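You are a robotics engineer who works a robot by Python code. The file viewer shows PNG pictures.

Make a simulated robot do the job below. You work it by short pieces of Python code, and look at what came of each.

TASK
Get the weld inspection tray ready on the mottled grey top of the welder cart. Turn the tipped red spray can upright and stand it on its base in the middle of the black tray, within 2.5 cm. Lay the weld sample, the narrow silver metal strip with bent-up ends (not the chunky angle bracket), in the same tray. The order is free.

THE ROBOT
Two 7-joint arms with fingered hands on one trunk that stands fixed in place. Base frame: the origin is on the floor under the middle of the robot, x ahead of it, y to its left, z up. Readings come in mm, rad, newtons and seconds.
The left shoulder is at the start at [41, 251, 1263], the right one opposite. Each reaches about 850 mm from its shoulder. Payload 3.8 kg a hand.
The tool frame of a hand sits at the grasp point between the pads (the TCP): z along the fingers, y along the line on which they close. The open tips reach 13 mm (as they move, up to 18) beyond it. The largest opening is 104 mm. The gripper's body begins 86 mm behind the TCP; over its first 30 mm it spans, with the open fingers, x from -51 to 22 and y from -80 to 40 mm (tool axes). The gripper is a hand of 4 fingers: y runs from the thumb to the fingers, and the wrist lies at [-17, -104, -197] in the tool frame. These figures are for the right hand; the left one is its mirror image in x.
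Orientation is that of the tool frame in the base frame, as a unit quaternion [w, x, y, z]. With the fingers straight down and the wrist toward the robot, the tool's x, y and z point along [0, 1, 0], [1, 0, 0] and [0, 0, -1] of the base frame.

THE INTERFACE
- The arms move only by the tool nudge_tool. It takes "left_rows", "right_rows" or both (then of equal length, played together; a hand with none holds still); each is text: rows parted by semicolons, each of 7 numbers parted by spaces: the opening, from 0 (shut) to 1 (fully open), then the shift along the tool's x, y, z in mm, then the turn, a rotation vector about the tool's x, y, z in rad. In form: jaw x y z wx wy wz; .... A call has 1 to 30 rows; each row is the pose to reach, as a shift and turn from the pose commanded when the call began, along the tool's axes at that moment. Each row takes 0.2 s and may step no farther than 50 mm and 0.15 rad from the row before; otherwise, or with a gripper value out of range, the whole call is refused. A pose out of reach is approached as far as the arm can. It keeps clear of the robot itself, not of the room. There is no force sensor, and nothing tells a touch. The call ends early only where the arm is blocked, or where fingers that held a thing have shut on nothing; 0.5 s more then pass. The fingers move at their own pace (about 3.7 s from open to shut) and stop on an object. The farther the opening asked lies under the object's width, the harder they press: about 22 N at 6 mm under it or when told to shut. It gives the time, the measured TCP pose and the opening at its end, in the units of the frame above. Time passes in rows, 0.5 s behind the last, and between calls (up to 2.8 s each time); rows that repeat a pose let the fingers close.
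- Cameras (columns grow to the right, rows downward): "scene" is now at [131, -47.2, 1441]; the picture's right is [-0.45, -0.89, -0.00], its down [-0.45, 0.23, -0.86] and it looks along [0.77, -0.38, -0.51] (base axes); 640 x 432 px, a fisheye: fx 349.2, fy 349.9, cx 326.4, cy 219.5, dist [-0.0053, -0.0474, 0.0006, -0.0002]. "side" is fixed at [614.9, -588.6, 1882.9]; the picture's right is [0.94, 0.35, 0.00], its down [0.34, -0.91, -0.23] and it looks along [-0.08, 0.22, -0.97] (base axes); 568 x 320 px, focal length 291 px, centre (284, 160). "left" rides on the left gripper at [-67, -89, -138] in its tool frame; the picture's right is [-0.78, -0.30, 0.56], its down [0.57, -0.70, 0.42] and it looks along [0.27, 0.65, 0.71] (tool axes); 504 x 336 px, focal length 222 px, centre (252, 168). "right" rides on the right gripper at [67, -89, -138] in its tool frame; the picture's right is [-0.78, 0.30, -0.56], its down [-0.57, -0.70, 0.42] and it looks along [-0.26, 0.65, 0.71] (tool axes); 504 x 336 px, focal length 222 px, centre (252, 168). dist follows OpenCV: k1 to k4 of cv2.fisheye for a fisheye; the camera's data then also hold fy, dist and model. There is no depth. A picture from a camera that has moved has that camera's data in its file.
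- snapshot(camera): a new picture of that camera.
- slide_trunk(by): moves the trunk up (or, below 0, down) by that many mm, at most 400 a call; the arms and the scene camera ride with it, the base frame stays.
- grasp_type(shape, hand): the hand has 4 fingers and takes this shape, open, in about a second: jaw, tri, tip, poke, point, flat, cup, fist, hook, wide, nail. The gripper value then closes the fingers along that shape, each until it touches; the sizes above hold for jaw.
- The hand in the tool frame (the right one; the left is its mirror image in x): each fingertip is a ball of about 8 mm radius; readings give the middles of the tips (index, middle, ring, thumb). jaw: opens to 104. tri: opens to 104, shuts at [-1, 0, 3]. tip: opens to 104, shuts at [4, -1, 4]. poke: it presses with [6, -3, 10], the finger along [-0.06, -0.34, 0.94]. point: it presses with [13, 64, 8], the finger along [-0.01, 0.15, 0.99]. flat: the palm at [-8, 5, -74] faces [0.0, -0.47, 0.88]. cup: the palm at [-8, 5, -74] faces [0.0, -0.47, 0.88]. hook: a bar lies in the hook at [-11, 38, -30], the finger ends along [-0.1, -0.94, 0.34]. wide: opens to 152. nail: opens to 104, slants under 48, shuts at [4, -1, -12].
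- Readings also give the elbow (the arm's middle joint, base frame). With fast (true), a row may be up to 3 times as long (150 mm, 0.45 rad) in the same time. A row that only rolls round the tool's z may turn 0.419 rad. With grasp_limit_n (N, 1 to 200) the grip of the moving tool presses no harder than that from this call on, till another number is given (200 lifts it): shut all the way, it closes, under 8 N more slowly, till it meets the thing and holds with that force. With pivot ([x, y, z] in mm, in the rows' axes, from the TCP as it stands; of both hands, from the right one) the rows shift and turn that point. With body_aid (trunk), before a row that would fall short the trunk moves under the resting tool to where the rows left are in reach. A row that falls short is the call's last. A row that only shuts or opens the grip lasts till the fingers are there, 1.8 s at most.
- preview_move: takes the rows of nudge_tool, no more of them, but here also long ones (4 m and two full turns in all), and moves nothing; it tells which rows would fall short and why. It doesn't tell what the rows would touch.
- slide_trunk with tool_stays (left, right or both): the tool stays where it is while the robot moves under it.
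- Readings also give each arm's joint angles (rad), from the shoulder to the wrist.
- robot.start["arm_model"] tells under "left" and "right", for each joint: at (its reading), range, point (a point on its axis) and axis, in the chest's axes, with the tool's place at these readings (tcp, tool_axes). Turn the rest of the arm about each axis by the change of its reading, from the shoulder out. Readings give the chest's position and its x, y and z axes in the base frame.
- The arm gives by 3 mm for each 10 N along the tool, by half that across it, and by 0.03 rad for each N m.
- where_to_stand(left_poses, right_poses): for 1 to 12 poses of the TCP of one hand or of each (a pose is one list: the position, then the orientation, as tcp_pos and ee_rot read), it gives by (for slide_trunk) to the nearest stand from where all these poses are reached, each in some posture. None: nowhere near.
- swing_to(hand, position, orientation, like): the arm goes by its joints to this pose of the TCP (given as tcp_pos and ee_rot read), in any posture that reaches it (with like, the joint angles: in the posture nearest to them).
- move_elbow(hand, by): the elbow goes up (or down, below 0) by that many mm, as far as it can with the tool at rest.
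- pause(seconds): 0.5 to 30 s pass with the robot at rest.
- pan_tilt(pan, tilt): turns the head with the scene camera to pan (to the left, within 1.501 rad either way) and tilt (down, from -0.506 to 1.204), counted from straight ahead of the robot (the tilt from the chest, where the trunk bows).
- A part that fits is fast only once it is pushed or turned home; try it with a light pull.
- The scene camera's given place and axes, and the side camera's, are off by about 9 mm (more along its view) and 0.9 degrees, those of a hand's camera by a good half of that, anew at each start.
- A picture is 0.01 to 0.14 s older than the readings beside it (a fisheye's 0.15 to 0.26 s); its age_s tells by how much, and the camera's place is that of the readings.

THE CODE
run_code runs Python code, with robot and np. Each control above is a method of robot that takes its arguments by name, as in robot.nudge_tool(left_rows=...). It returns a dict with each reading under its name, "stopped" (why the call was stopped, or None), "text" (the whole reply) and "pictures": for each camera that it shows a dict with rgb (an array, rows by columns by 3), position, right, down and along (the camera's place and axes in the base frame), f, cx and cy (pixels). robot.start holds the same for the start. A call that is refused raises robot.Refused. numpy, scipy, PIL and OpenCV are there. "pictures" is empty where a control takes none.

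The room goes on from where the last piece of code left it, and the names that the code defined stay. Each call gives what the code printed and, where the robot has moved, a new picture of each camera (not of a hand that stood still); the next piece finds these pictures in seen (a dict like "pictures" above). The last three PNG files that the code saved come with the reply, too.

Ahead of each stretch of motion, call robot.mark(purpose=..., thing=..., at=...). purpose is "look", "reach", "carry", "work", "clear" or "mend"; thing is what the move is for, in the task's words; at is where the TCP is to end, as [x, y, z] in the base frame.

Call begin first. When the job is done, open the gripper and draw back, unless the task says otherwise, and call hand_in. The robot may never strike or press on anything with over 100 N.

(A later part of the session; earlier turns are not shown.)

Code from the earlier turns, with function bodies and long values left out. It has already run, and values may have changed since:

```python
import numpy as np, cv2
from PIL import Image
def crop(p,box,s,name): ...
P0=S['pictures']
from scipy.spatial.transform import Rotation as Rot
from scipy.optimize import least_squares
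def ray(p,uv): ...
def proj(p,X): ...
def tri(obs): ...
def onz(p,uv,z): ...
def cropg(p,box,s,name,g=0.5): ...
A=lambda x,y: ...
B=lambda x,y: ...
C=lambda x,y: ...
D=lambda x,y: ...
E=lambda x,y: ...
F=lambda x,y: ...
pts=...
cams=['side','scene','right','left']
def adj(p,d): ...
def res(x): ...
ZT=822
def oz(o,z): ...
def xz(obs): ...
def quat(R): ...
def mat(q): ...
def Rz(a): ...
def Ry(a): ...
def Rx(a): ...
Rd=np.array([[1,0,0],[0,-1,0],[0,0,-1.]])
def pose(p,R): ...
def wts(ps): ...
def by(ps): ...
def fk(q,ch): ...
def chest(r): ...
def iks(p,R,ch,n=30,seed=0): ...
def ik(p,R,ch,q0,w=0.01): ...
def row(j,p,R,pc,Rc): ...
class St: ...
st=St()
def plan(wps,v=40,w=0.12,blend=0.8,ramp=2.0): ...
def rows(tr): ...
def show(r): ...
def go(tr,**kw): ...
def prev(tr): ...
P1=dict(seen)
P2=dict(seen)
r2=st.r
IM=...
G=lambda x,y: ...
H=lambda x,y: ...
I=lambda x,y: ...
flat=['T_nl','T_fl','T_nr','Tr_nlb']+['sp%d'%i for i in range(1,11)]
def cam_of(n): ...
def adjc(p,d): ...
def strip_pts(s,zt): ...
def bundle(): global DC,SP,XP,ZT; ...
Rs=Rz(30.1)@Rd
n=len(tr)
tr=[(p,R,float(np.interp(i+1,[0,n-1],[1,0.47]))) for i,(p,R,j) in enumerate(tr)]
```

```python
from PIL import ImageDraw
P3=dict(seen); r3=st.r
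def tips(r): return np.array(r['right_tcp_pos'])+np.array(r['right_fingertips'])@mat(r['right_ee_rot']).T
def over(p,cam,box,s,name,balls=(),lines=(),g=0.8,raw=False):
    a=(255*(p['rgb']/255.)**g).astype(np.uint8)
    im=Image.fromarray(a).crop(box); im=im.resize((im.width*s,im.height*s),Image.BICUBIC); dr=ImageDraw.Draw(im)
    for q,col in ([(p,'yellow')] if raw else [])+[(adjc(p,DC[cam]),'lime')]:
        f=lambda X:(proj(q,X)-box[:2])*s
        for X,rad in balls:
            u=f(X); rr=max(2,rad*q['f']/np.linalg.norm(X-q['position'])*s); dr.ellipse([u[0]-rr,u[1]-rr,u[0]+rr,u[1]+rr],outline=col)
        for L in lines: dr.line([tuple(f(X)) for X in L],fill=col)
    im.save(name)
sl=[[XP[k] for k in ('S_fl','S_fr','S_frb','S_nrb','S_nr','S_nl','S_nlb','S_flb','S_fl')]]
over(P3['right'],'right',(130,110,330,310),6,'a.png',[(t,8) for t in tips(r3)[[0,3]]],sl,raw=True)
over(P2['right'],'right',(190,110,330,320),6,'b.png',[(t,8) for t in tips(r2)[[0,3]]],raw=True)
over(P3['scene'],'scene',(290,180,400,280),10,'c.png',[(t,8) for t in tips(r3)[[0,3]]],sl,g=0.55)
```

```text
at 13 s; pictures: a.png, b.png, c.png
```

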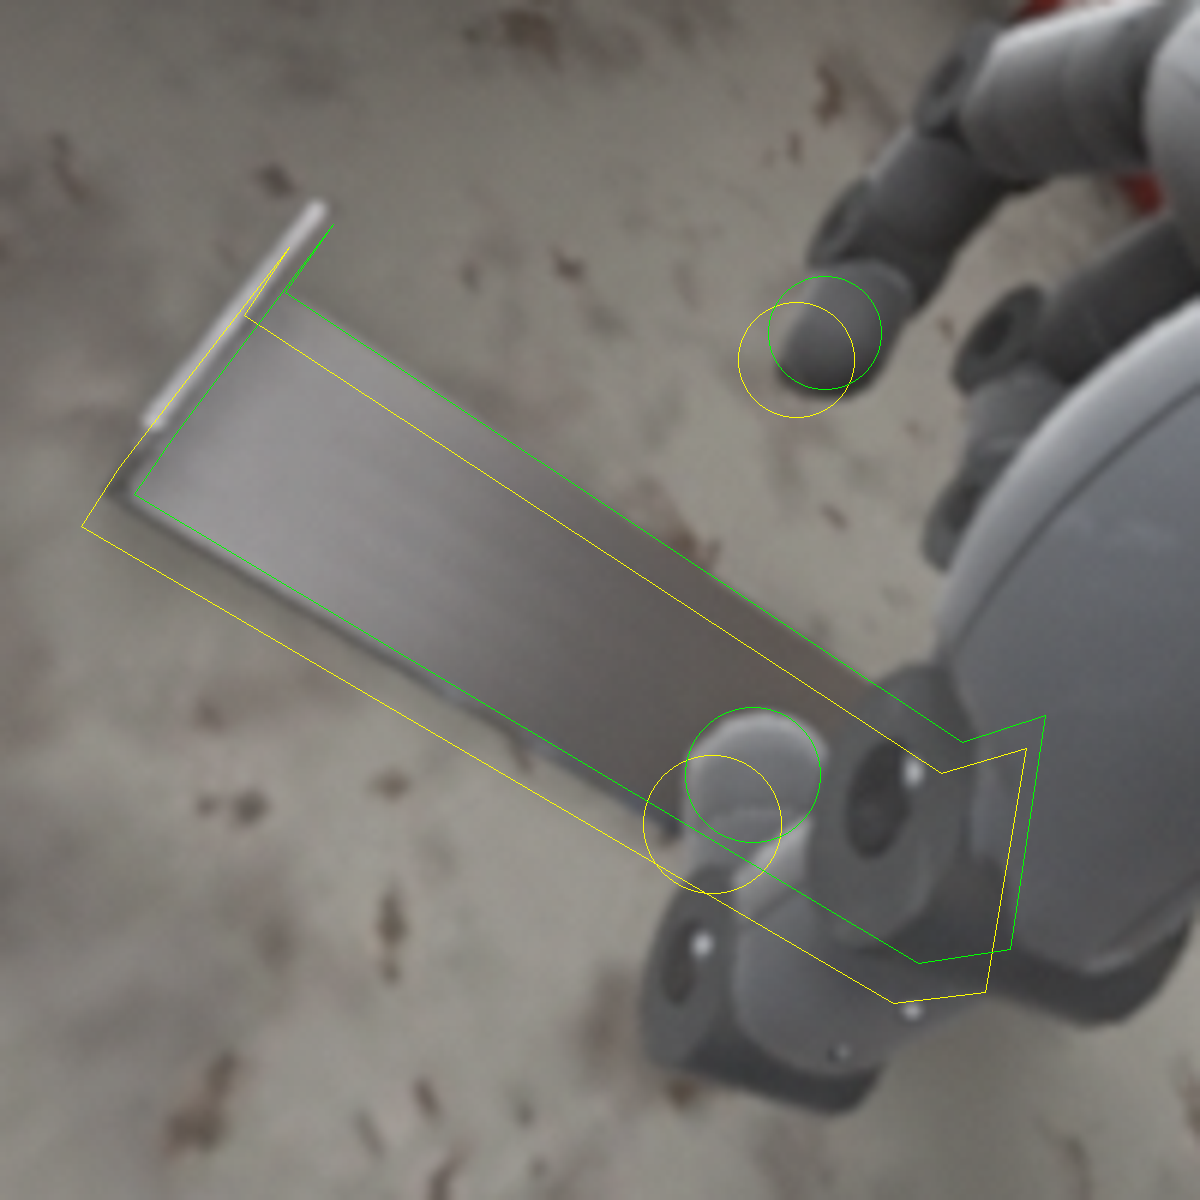

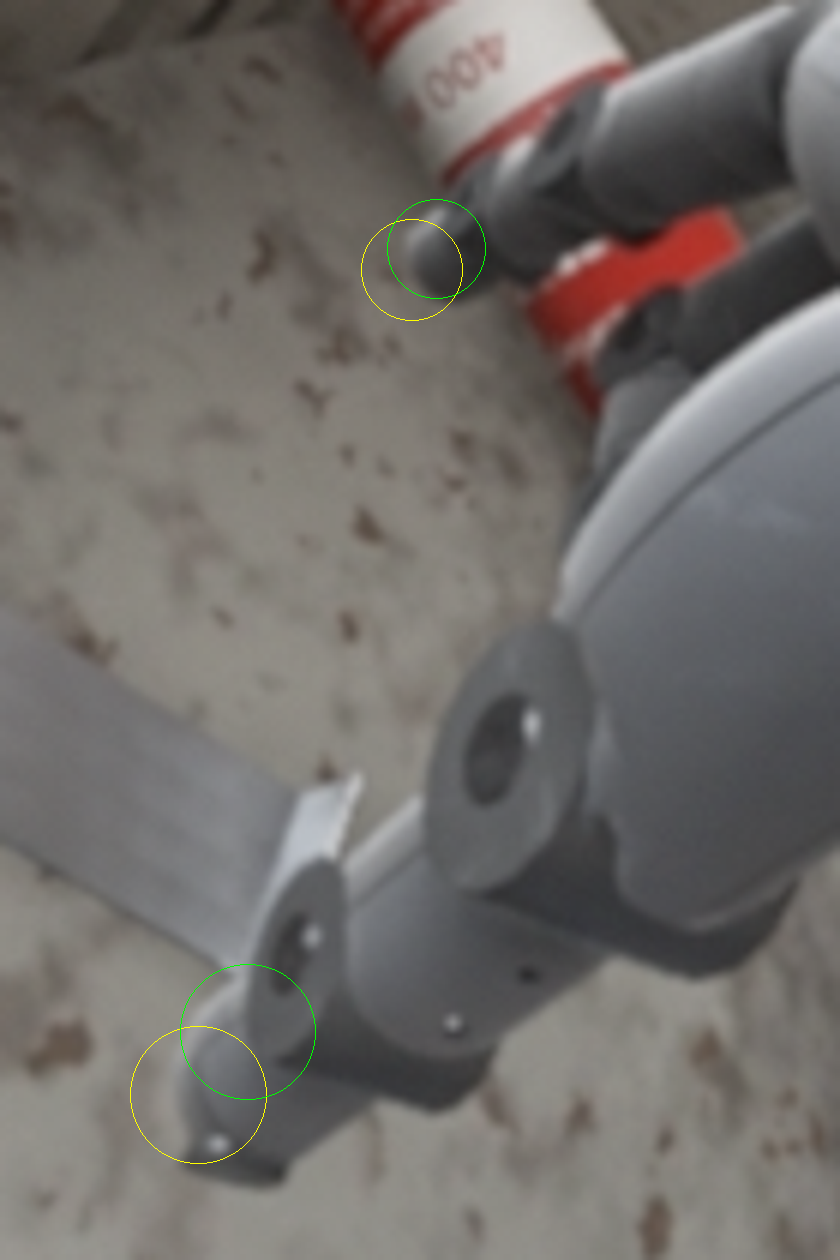

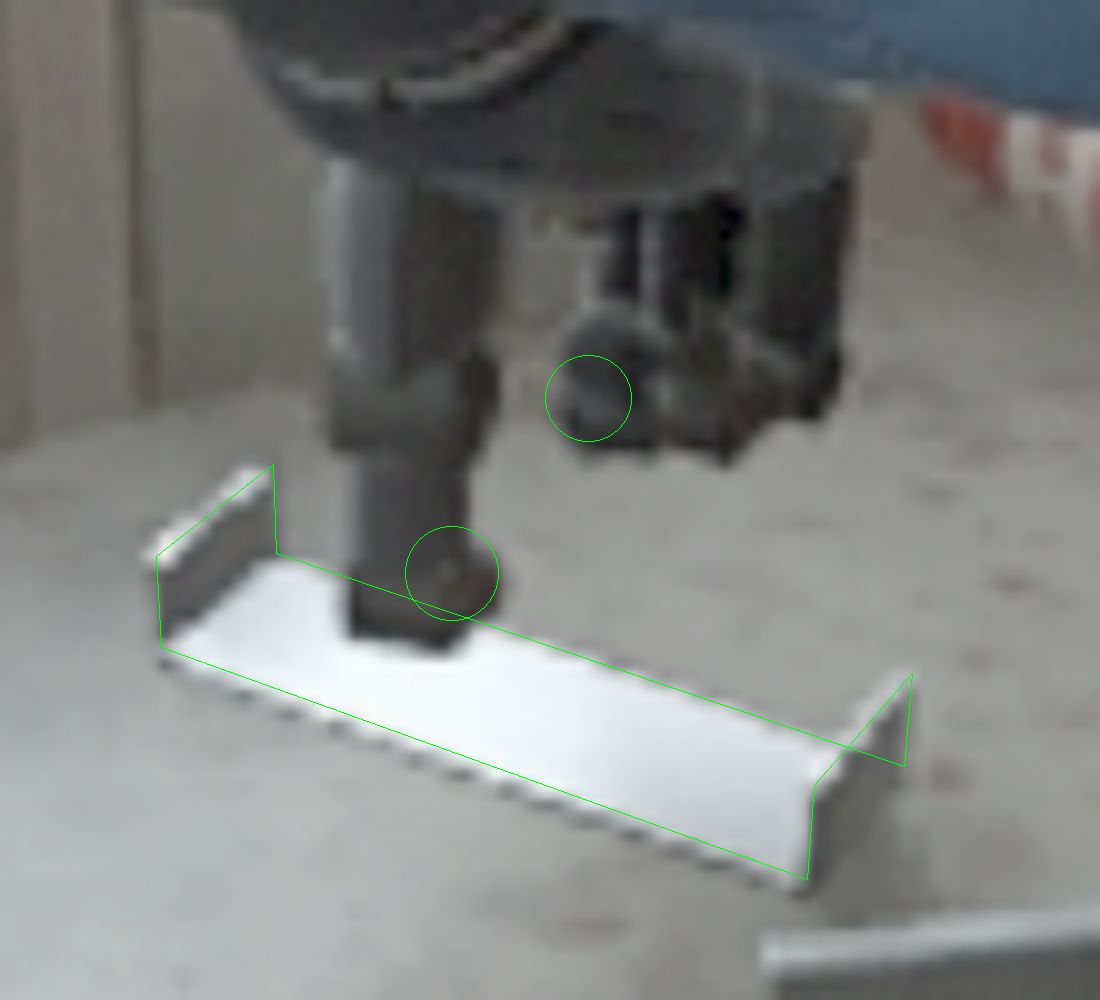

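```python
IM['right3']=P3['right']
K=lambda x,y:('right3',(130+x/6,110+y/6))
pts['sp4']+=[K(274,180)]; pts['sp9']+=[K(568,266)]; pts['sp8']+=[K(247,806)]
fixed=[('right3',K(829,341)[1],tips(r3)[0]),('right3',K(757,778)[1],tips(r3)[3])]
for k in ('S_fl','S_fr','S_nl','S_nr'): pts['t'+k]=pts.pop(k)
pts['S_flb']=[G(130,374),I(104,511),D(272,388),K(130,496)]
pts['S_frb']+=[K(282,288)]
def bundle():
    global DC,XP,ZT,SP
    keys=[k for k in pts if not k.startswith('S_')]
    X0=np.array([tri([(IM[c],uv) for c,uv in pts[k]])[0] for k in keys])
    def unpack(x):
        d=x[:24].reshape(4,6); X=dict(zip(keys,x[31:].reshape(-1,3))); X.update(strip_pts(x[25:31],x[24])); return d,X
    def res(x):
        d,X=unpack(x); r=[x[30]-22]
        Q={n:adjc(p,d[cams.index(cam_of(n))]) for n,p in IM.items()}
        for i in range(4):
            s=1 if i<2 else .7
            r+=list(d[i,:3]/(np.array([5,5,8])*s))+list(d[i,3:]/(0.01*s))
        for c,uv,Xf in fixed: r+=list((proj(Q[c],Xf)-uv)/1.0)
        for k in pts:
            for c,uv in pts[k]: r+=list((proj(Q[c],X[k])-uv)/0.5)
            if k in flat: r.append((X[k][2]-x[24])/0.3)
        return np.array(r)
    sol=least_squares(res,np.r_[np.zeros(24),822,697,-311,30.7,136,39,20,X0.ravel()],loss='soft_l1',x_scale='jac')
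    d,XP=unpack(sol.x); DC=dict(zip(cams,d)); ZT=sol.x[24]; SP=sol.x[25:31]
    sd=np.sqrt(np.diag(np.linalg.inv(sol.jac.T@sol.jac)))
    print(d,'\nzt,strip',sol.x[24:31],'sd',sd[24:31],'cost',sol.cost,len(sol.fun))
bundle()
for k in pts:
    if k[0] in 'tST': print(k,XP[k])
print(tips(r3), tips(r3)[[0,3]].mean(0))
```

```text
[[-1.064  0.006 -6.51   0.002 -0.004  0.003]
 [-3.207 -4.347  9.718  0.01  -0.001  0.021]
 [-4.424  3.598 -4.59   0.001 -0.001  0.008]
 [ 0.737 -3.963  0.227 -0.006 -0.01   0.013]] 
zt,strip [ 818.373  698.558 -310.371   30.179  136.969   39.413   22.   ] sd [1.369 0.723 1.019 0.289 0.804 0.558 1.   ] cost 69.80588047441597 253
T_nl [ 361.097 -138.757  818.355]
T_fl [ 834.016 -143.711  818.395]
T_nr [ 360.521 -874.171  818.414]
Tr_nl [ 450.619 -559.466  855.767]
Tr_nlb [ 451.704 -562.373  818.351]
Tr_nr [ 447.737 -856.704  854.392]
Tr_fl [ 682.388 -566.33   856.649]
S_flb [ 747.854 -258.908  820.373]
S_frb [ 767.667 -292.979  820.373]
S_nlb [ 629.449 -327.763  820.373]
S_nrb [ 649.263 -361.834  820.373]
tS_fl [ 748.831 -258.643  843.061]
tS_fr [ 768.342 -291.995  842.37 ]
tS_nl [ 629.557 -327.701  838.075]
tS_nr [ 649.142 -360.815  840.558]
[[ 718.329 -335.12   868.991]
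 [ 682.27  -315.848  903.575]
 [ 663.938 -322.909  911.24 ]
 [ 678.073 -284.789  869.121]] [ 698.201 -309.954  869.056]
at 13 s; pictures: none, as the robot has not moved
```

```python
robot.mark(purpose='reach',thing='weld sample',at=[694,-313,815])
tr=[(np.array([693.6,-313.2,z]),Rs,0.47) for z in (852,842,832,824,819,816,815)]
if prev(tr): r=go(tr); print(tips(r))
```

```text
7 every row is in reach
right fingertips at the last pose, as now bent (base frame): [[719.0, -335.0, 825.0], [683.0, -315.0, 860.0], [665.0, -322.0, 868.0], [679.0, -284.0, 826.0]]
stopped None
time_s 15.4
right_tcp_pos [694.3, -313.1, 815.2]
right_ee_rot [0.001, 0.966, 0.258, 0.001]
right_finger_gap 49.0
right_fingertips [[10.5, 31.0, -11.7], [-11.1, -3.6, -46.4], [-30.5, -6.6, -54.1], [0.7, -32.7, -12.0]]
right_joint angles [1.726, 0.63, -1.429, 1.417, 0.836, -1.778, 1.737]
right_elbow [389.4, -416.5, 996.2]
chest position [100.3, -0.5, 1024.1]
left_tcp_pos [427.9, -55.9, 892.1]
[[ 718.829 -334.72   826.991]
 [ 682.77  -315.448  861.575]
 [ 664.438 -322.509  869.24 ]
 [ 678.573 -284.389  827.121]]
at 15 s; pictures: scene, right, side
```

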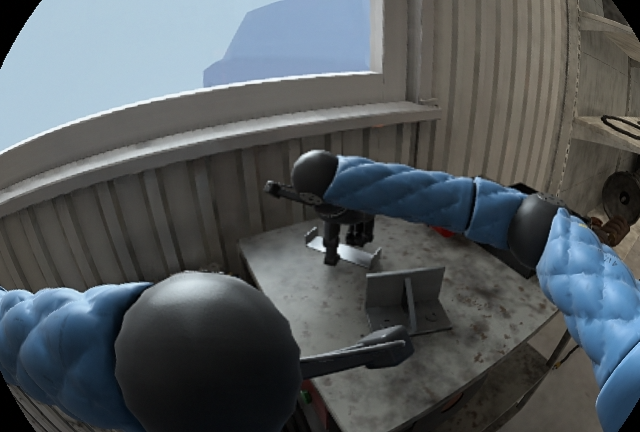

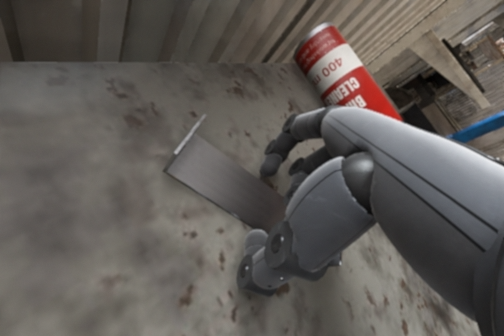

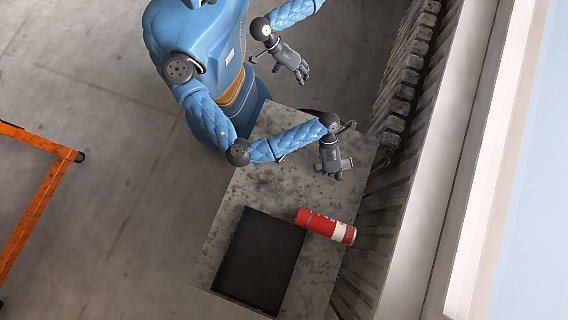

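```python
P4=dict(seen); r4=st.r
r=go([(np.array([693.6,-313.2,812.5]),Rs,0.47)]); print(tips(r))
p=robot.snapshot(camera='right')['pictures']['right']
cropg(p,(150,100,330,310),5,'a.png',0.7)
p=robot.snapshot(camera='scene')['pictures']['scene']
cropg(p,(290,200,400,290),10,'b.png',0.55)
```

```text
stopped None
time_s 15.9
right_tcp_pos [694.1, -314.6, 813.0]
right_ee_rot [0.001, 0.966, 0.258, 0.001]
right_finger_gap 49.1
right_fingertips [[10.5, 31.0, -11.7], [-11.1, -3.6, -46.4], [-30.5, -6.6, -54.1], [0.7, -32.7, -12.0]]
right_joint angles [1.723, 0.632, -1.431, 1.419, 0.834, -1.775, 1.737]
right_elbow [388.5, -418.2, 995.0]
chest position [100.3, -0.6, 1024.1]
left_tcp_pos [427.9, -56.0, 892.1]
[[ 718.629 -336.22   824.791]
 [ 682.57  -316.948  859.375]
 [ 664.238 -324.009  867.04 ]
 [ 678.373 -285.889  824.921]]
at 16 s; pictures: scene, side, a.png, b.png
```

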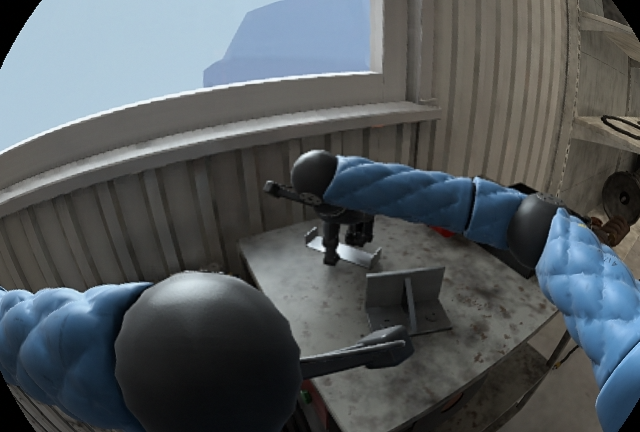

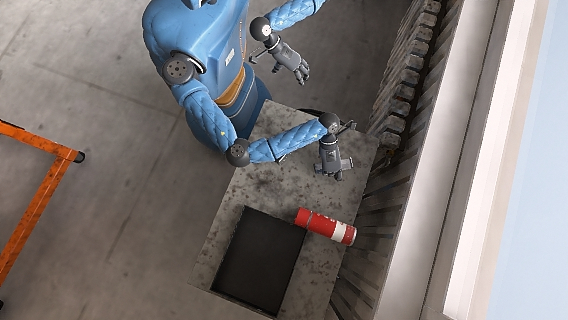

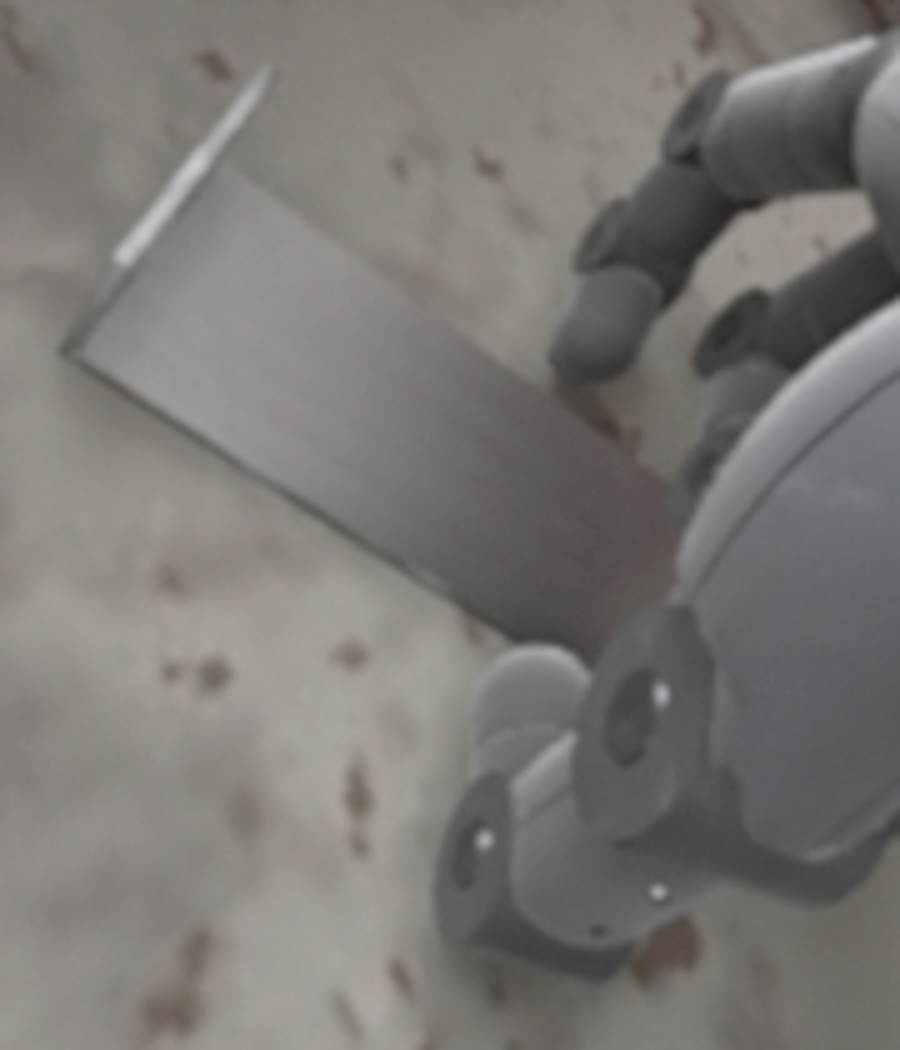

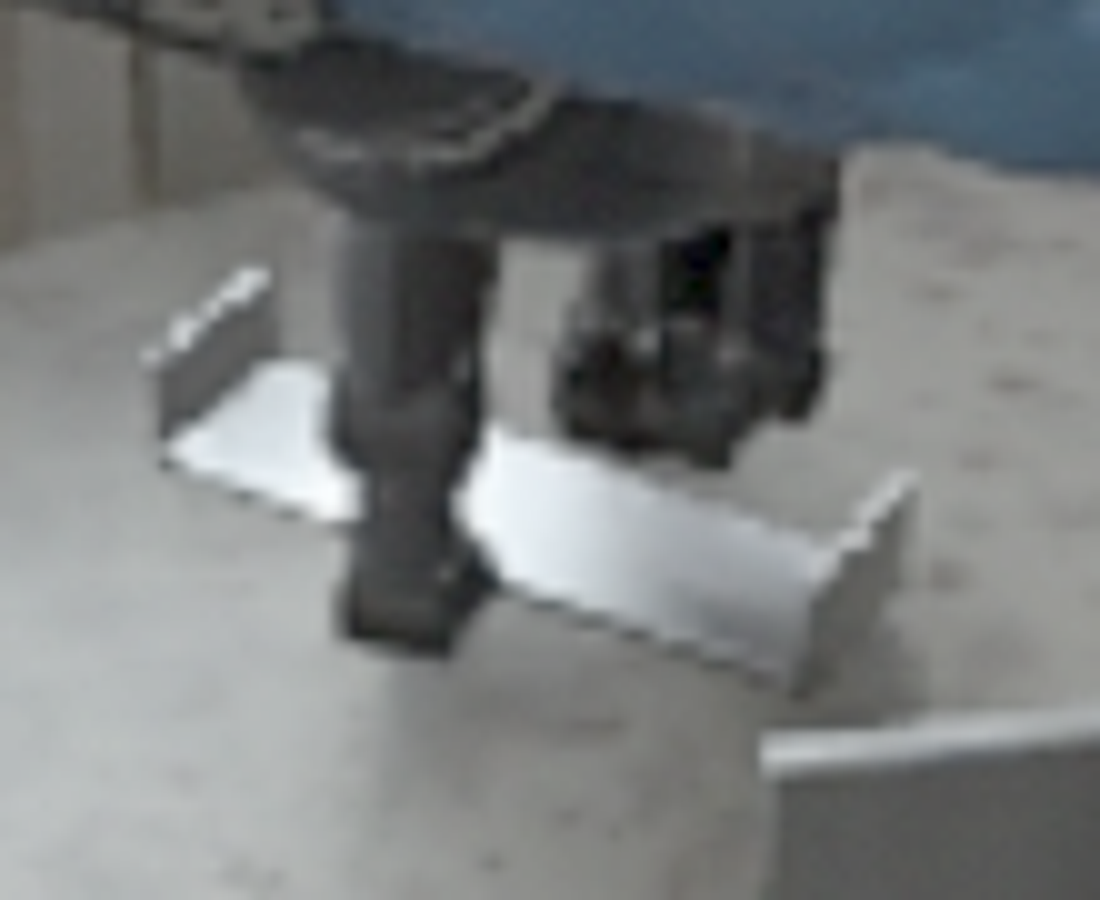

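```python
r=go([(np.array([693.6,-313.0,810.0]),Rs,0.47)]); print(tips(r))
```

```text
stopped None
time_s 16.4
right_tcp_pos [693.9, -313.6, 811.9]
right_ee_rot [0.002, 0.966, 0.258, 0.002]
right_finger_gap 48.6
right_fingertips [[10.5, 31.0, -11.7], [-11.1, -3.6, -46.4], [-30.5, -6.6, -54.1], [0.7, -32.7, -12.0]]
right_joint angles [1.721, 0.632, -1.429, 1.419, 0.831, -1.773, 1.742]
right_elbow [391.4, -415.5, 996.7]
chest position [99.8, -0.5, 1024.2]
left_tcp_pos [427.6, -55.9, 892.3]
[[ 718.4   -335.203  823.781]
 [ 682.256 -315.882  858.25 ]
 [ 663.906 -322.933  865.88 ]
 [ 678.144 -284.872  823.742]]
at 16 s; pictures: scene, side
```

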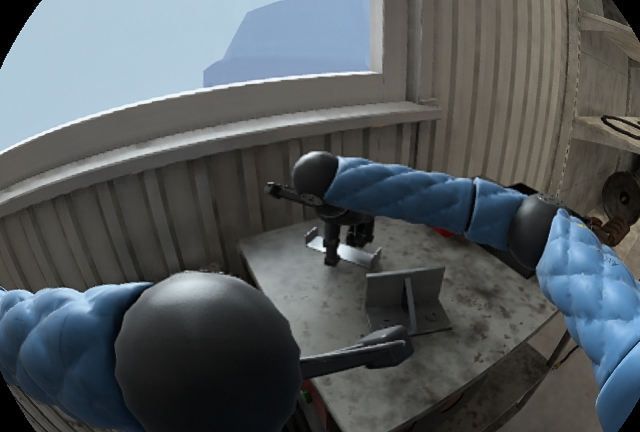

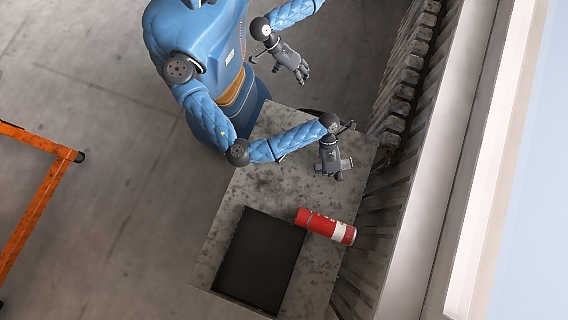

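```python
r=go([(st.p,Rs,0.0)]*2,grasp_limit_n=6); print(tips(r))
p=robot.snapshot(camera='right')['pictures']['right']
cropg(p,(150,100,330,310),5,'a.png',0.7)
p=robot.snapshot(camera='scene')['pictures']['scene']
cropg(p,(290,200,400,290),10,'b.png',0.55)
```

```text
stopped None
time_s 17.9
right_tcp_pos [693.6, -313.2, 811.7]
right_ee_rot [0.001, 0.966, 0.258, 0.001]
right_finger_gap 36.2
right_fingertips [[9.8, 24.2, -11.6], [-11.0, -4.2, -51.7], [-30.0, -7.2, -59.7], [1.6, -27.0, -13.2]]
right_joint angles [1.719, 0.63, -1.431, 1.417, 0.833, -1.773, 1.742]
right_elbow [391.4, -415.5, 996.7]
chest position [99.9, -0.3, 1024.1]
left_tcp_pos [427.8, -55.8, 892.2]
[[ 714.132 -329.275  823.373]
 [ 681.844 -314.971  863.374]
 [ 663.859 -321.832  871.34 ]
 [ 681.493 -288.979  824.836]]
at 18 s; pictures: scene, right, side, a.png, b.png
```

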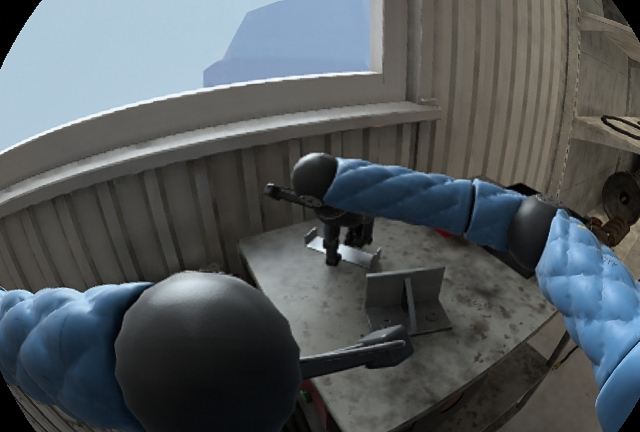

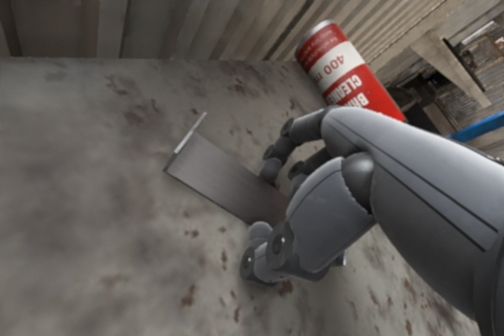

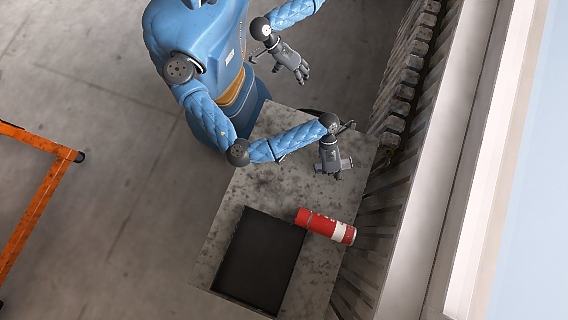

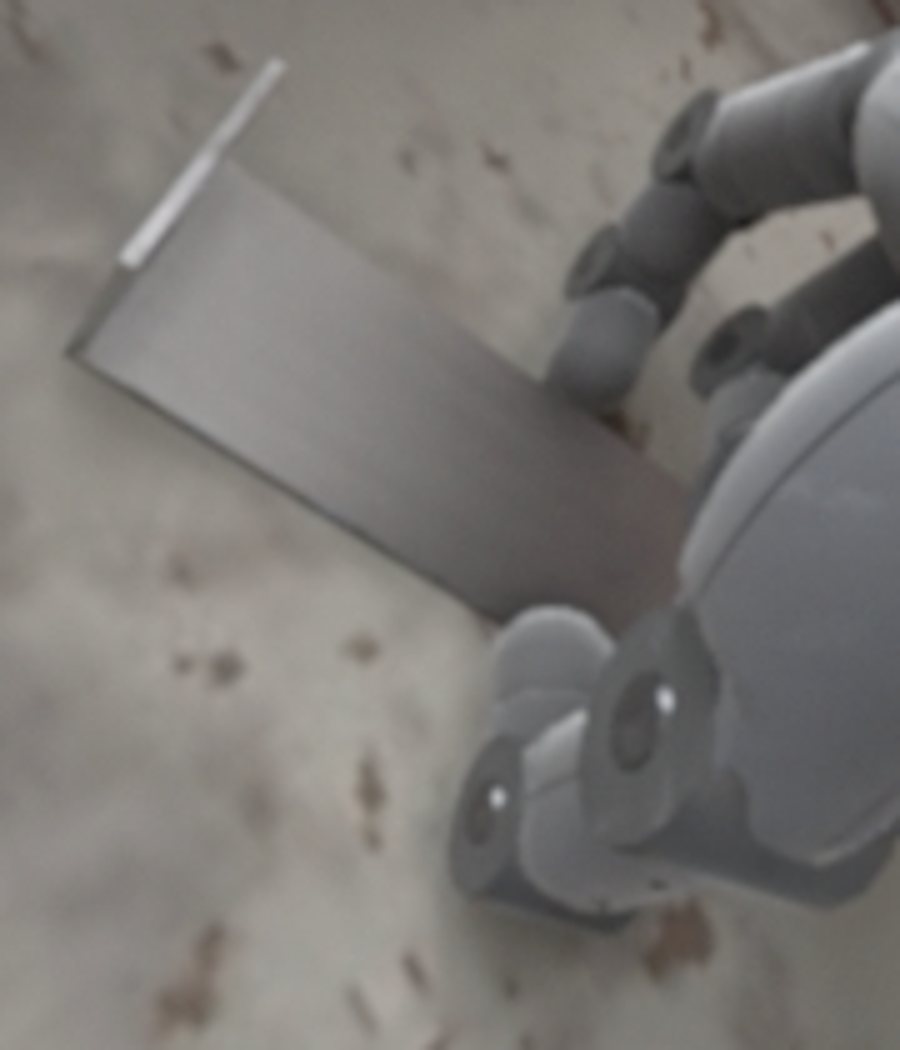

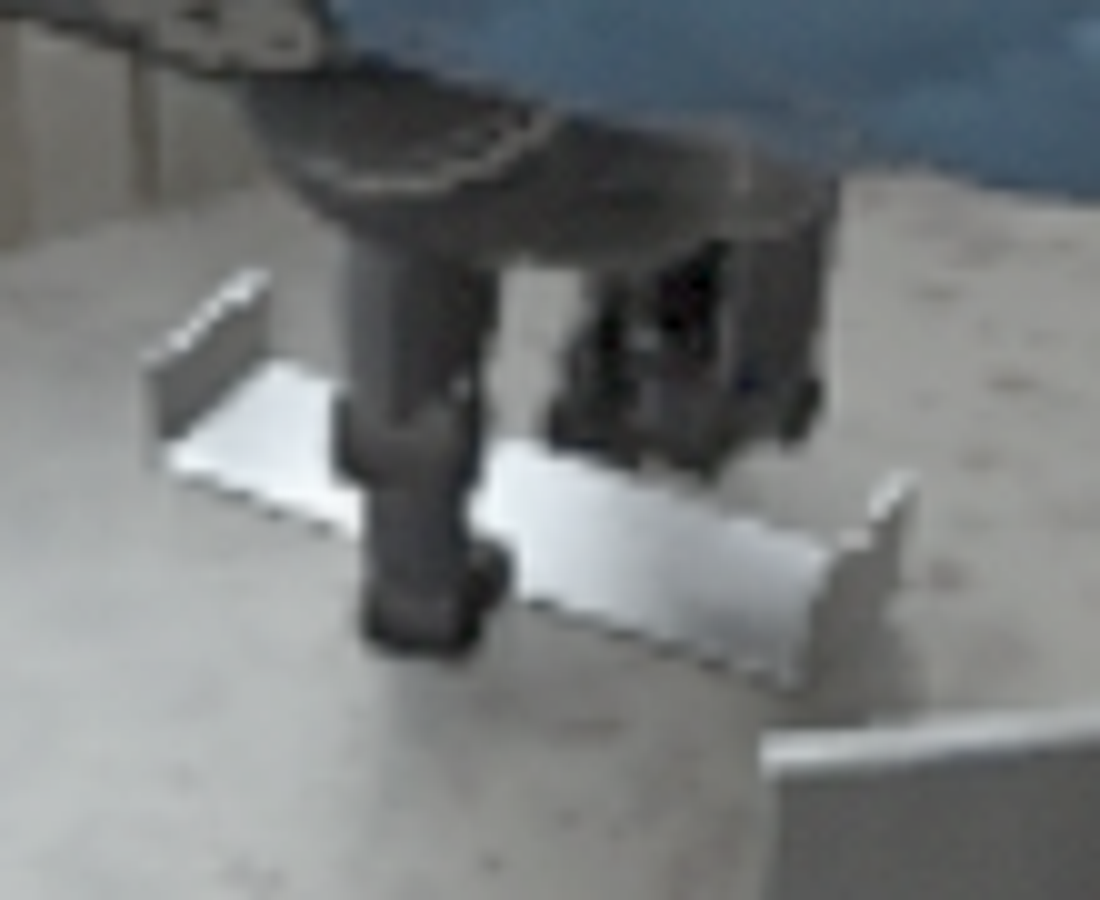

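```python
P5=dict(seen); r5=st.r
robot.mark(purpose='carry',thing='weld sample',at=[553,-622,816])
r=go([(np.array([693.6,-313.0,810.0+dz]),Rs,0.0) for dz in (5,12,20,28,36,44)])
p=robot.snapshot(camera='right')['pictures']['right']
cropg(p,(150,100,330,310),5,'a.png',0.7)
p=robot.snapshot(camera='scene')['pictures']['scene']
cropg(p,(290,180,400,290),10,'b.png',0.55)
```

```text
stopped None
time_s 19.5
right_tcp_pos [694.9, -312.6, 853.2]
right_ee_rot [0.001, 0.966, 0.259, 0.0]
right_finger_gap 34.4
right_fingertips [[9.8, 24.2, -11.6], [-10.7, -2.2, -57.2], [-30.9, -4.7, -63.9], [-0.4, -25.8, -13.0]]
right_joint angles [1.799, 0.627, -1.419, 1.412, 0.876, -1.829, 1.7]
right_elbow [393.0, -418.0, 1018.8]
chest position [100.4, -0.5, 1023.7]
left_tcp_pos [427.9, -56.0, 892.2]
at 20 s; pictures: scene, right, side, a.png, b.png
```

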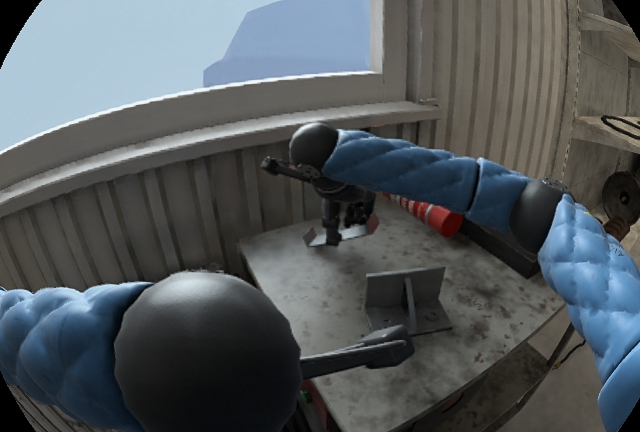

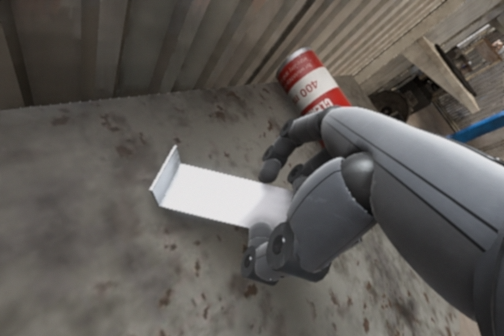

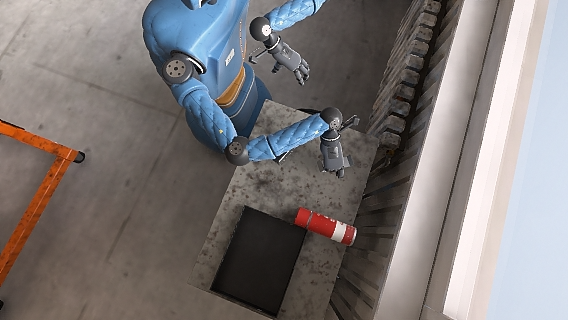

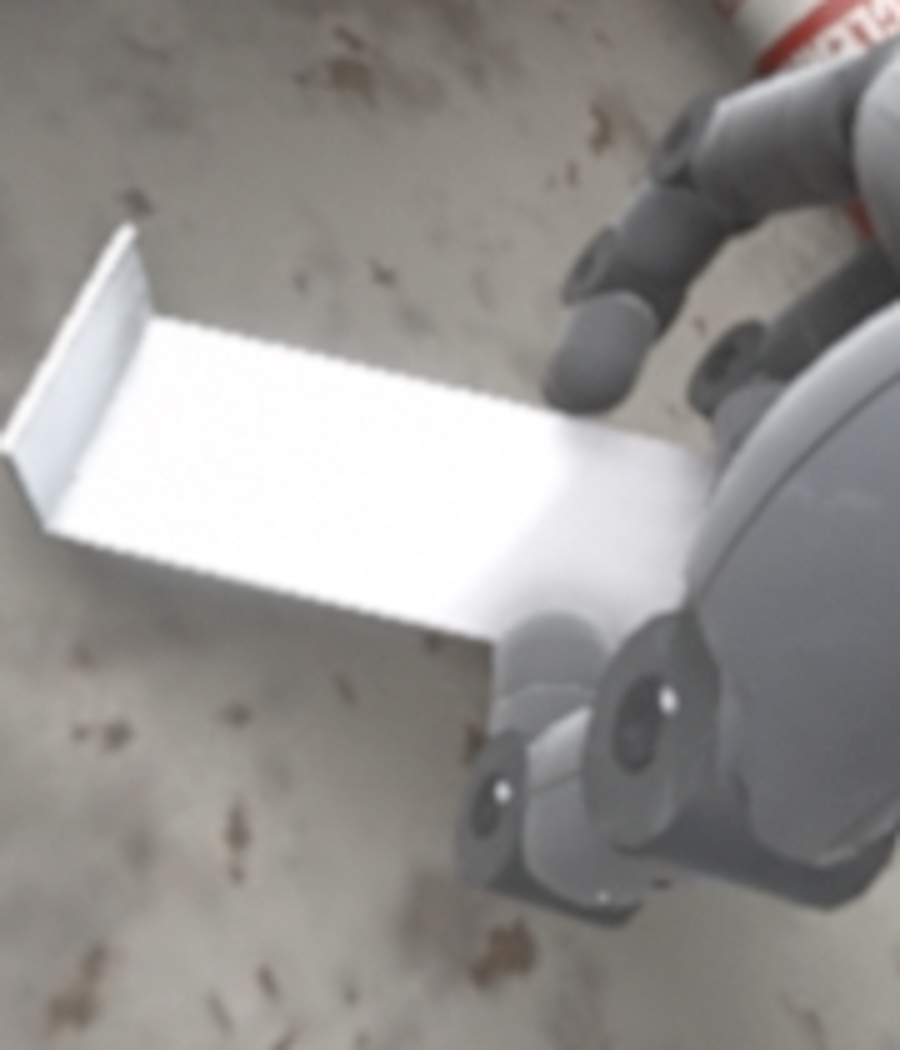

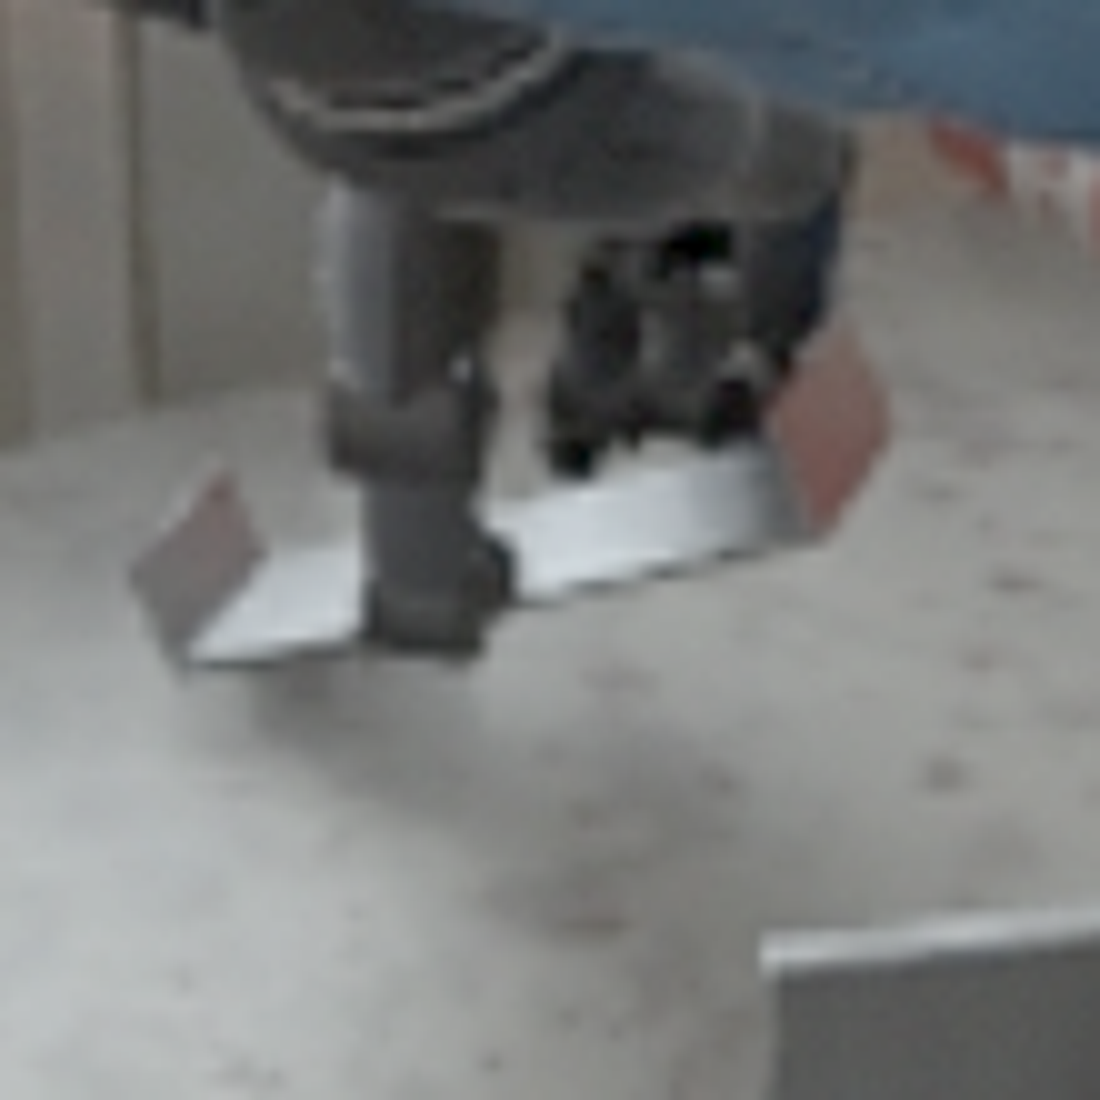

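```python
P6=dict(seen); r6=st.r
pr=adjc(P6['right'],DC['right']); ps=adjc(P6['scene'],DC['scene'])
a=lambda x,y:(pr,np.array([150+x/5,100+y/5])); b=lambda x,y:(ps,np.array([290+x/10,180+y/10]))
obs={'flb':[a(50,528),b(187,660)],'frb':[a(155,316),b(268,550)],'fl':[a(3,448),b(130,575)],'fr':[a(131,224),b(224,470)],'nlb':[b(820,542)],'nrb':[b(890,425)],'nr':[b(845,322)]}
def fit_strip(obs,x0):
    mod={n1+n2+n3:np.array([sx*68.5,sy*19.7,h]) for n1,sx in(('f',1),('n',-1)) for n2,sy in(('l',1),('r',-1)) for n3,h in(('b',2),('',23))}
    def f(x):
        R=Rot.from_euler('xyz',x[3:],degrees=True).as_matrix()
        return np.concatenate([proj(p,x[:3]+R@mod[k])-uv for k in obs for p,uv in obs[k]])
    s=least_squares(f,x0); R=Rot.from_euler('xyz',s.x[3:],degrees=True).as_matrix()
    print(s.x,np.abs(s.fun).max()); return s.x,{k:s.x[:3]+R@v for k,v in mod.items()}
x,cs=fit_strip(obs,[698,-310,857,0,30,30])
Rt=mat(r6['right_ee_rot'])
for k,v in cs.items(): print(k,v,Rt.T@(v-r6['right_tcp_pos']))
```

```text
[ 699.289 -309.956  852.688   -2.656   26.004   36.325] 1.8238759645842038
flb [ 737.563 -257.276  823.631] [ 64.632 -26.618  29.484]
fl [ 744.396 -251.044  842.485] [ 73.657 -28.559  10.622]
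frb [ 761.521 -288.511  825.272] [69.751 12.417 27.916]
fr [ 768.355 -282.279  844.125] [78.775 10.476  9.054]
nlb [ 638.359 -330.214  883.695] [-57.785 -12.976 -30.49 ]
nl [ 645.192 -323.982  902.549] [-48.76  -14.917 -49.353]
nrb [ 662.318 -361.449  885.336] [-52.666  26.059 -32.058]
nr [ 669.151 -355.217  904.19 ] [-43.642  24.118 -50.921]
at 20 s; pictures: none, as the robot has not moved
```

```python
sl=[[cs[k] for k in ('fl','fr','frb','nrb','nr','nl','nlb','flb','fl')]]
pa=robot.snapshot(camera='right'); pb=robot.snapshot(camera='scene')
print(pa['text'])
over(pa['pictures']['right'],'right',(140,130,310,290),7,'a.png',[(t,7) for t in tips(r6)[[0,3]]],sl,g=1.2)
over(pb['pictures']['scene'],'scene',(295,195,390,260),12,'b.png',[(t,7) for t in tips(r6)],sl,g=0.55)
crop(P6['side'],(300,130,370,195),14,'c.png')
```

```text
taken
at 20 s; pictures: a.png, b.png, c.png
```

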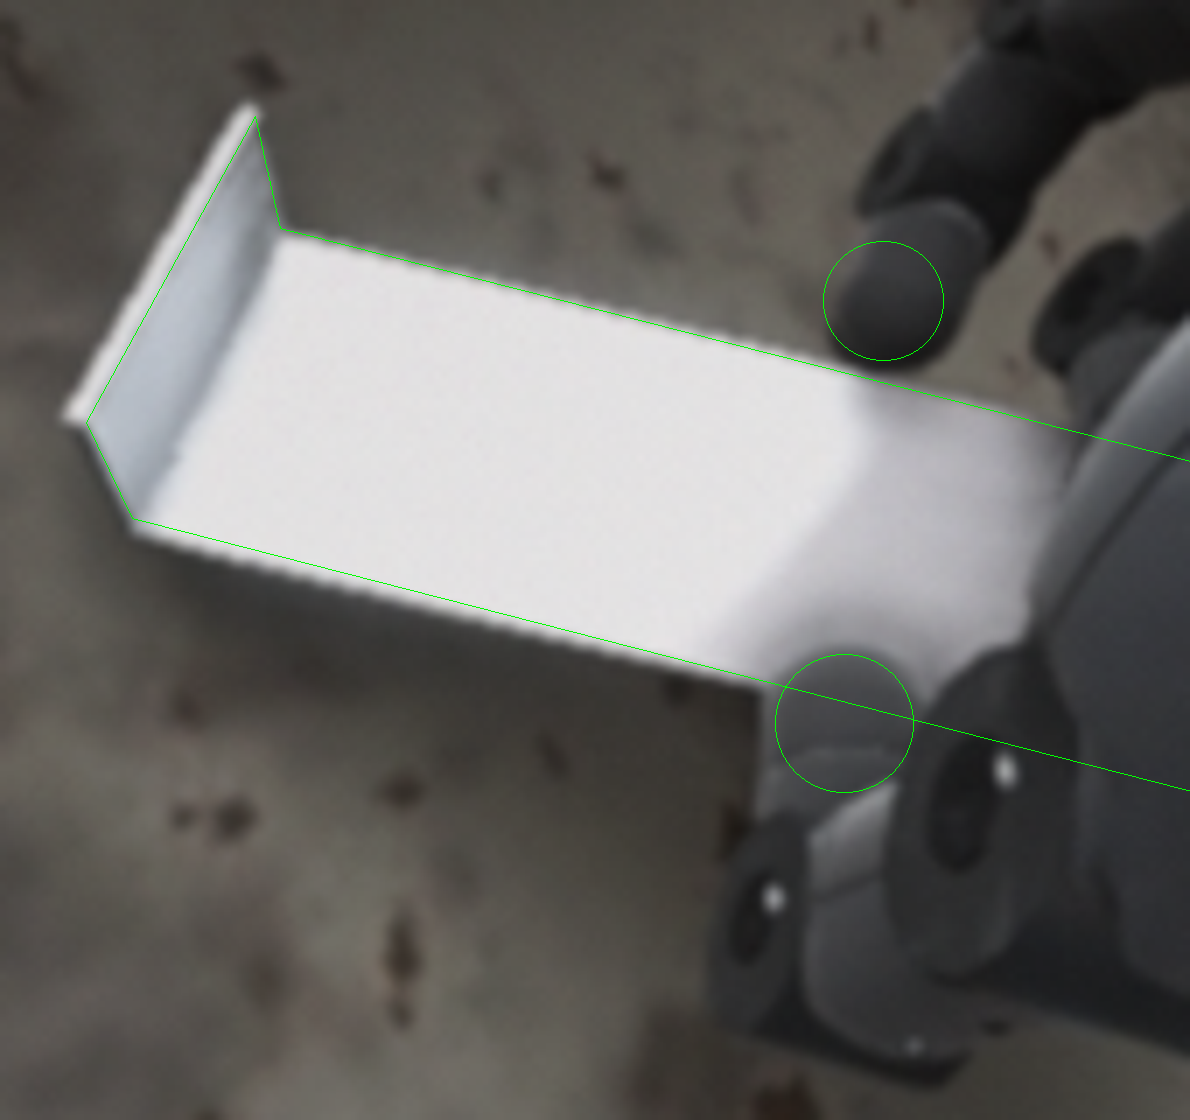

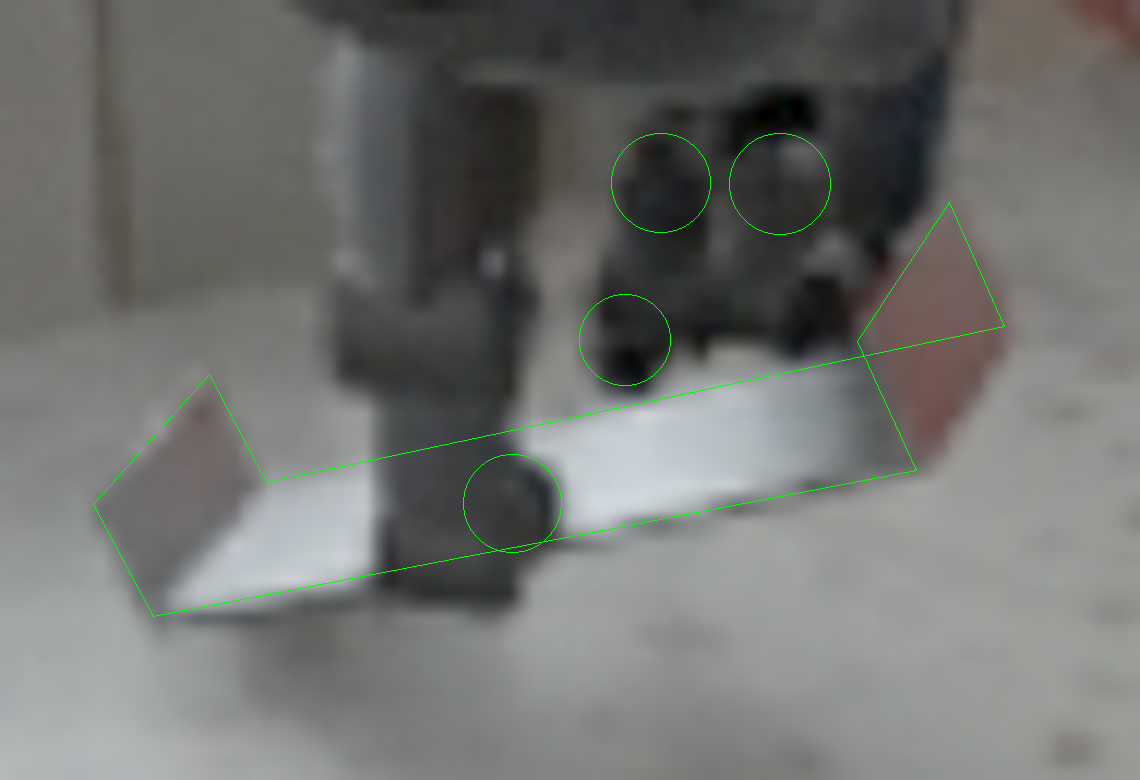

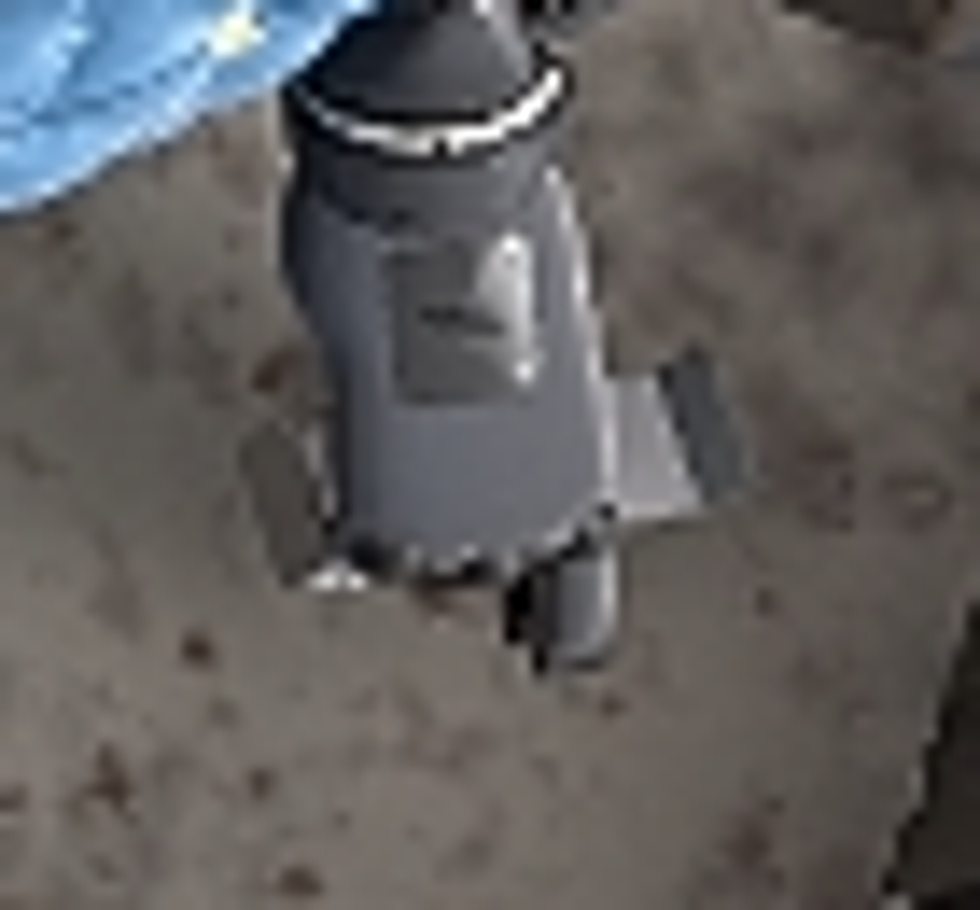

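```python
def in_tool(p,r,uv,xp):
    o,d=ray(adjc(p,DC['right']),uv); Rt=mat(r['right_ee_rot']); o=Rt.T@(o-r['right_tcp_pos']); d=Rt.T@d
    return o+d*(xp-o[0])/d[0]
for uv in [K(680,970)[1],K(690,1085)[1],K(850,1110)[1],K(880,800)[1],K(860,945)[1],K(1100,1025)[1]]:
    print([in_tool(P3['right'],r3,uv,xp) for xp in (10,0,-10)])
Qs=adjc(P0['side'],DC['side'])
print('tray',[onz(Qs,E(*u)[1],856) for u in [(383,107),(138,697),(820,283),(605,893)]])
print('can',[onz(Qs,E(*u)[1],851) for u in [(768,117),(725,236),(855,147),(817,277),(1168,263),(1122,397)]])
```

```text
[array([ 10.   , -59.282, -25.514]), array([  0.   , -53.098,  -6.801]), array([-10.   , -46.915,  11.912])]
[array([ 10.   , -69.277, -33.047]), array([  0.   , -64.761, -15.59 ]), array([-10.   , -60.245,   1.867])]
[array([ 10.   , -71.594, -54.954]), array([  0.   , -67.464, -41.151]), array([-10.   , -63.334, -27.348])]
[array([ 10.   , -47.643, -49.944]), array([  0.   , -39.518, -35.305]), array([-10.   , -31.393, -20.667])]
[array([ 10.   , -59.904, -51.774]), array([  0.   , -53.824, -37.441]), array([-10.   , -47.744, -23.108])]
[array([ 10.   , -67.395, -77.066]), array([  0.   , -62.565, -66.951]), array([-10.   , -57.734, -56.837])]
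tray [array([ 450.433, -560.607,  856.   ]), array([ 447.259, -856.673,  856.   ]), array([ 685.227, -564.569,  856.   ]), array([ 683.657, -857.627,  856.   ])]
can [array([ 633.785, -496.827,  851.   ]), array([ 633.651, -559.601,  851.   ]), array([ 679.857, -495.535,  851.   ]), array([ 683.212, -562.239,  851.   ]), array([ 844.06 , -494.698,  851.   ]), array([ 841.923, -563.683,  851.   ])]
at 20 s; pictures: none, as the robot has not moved
```

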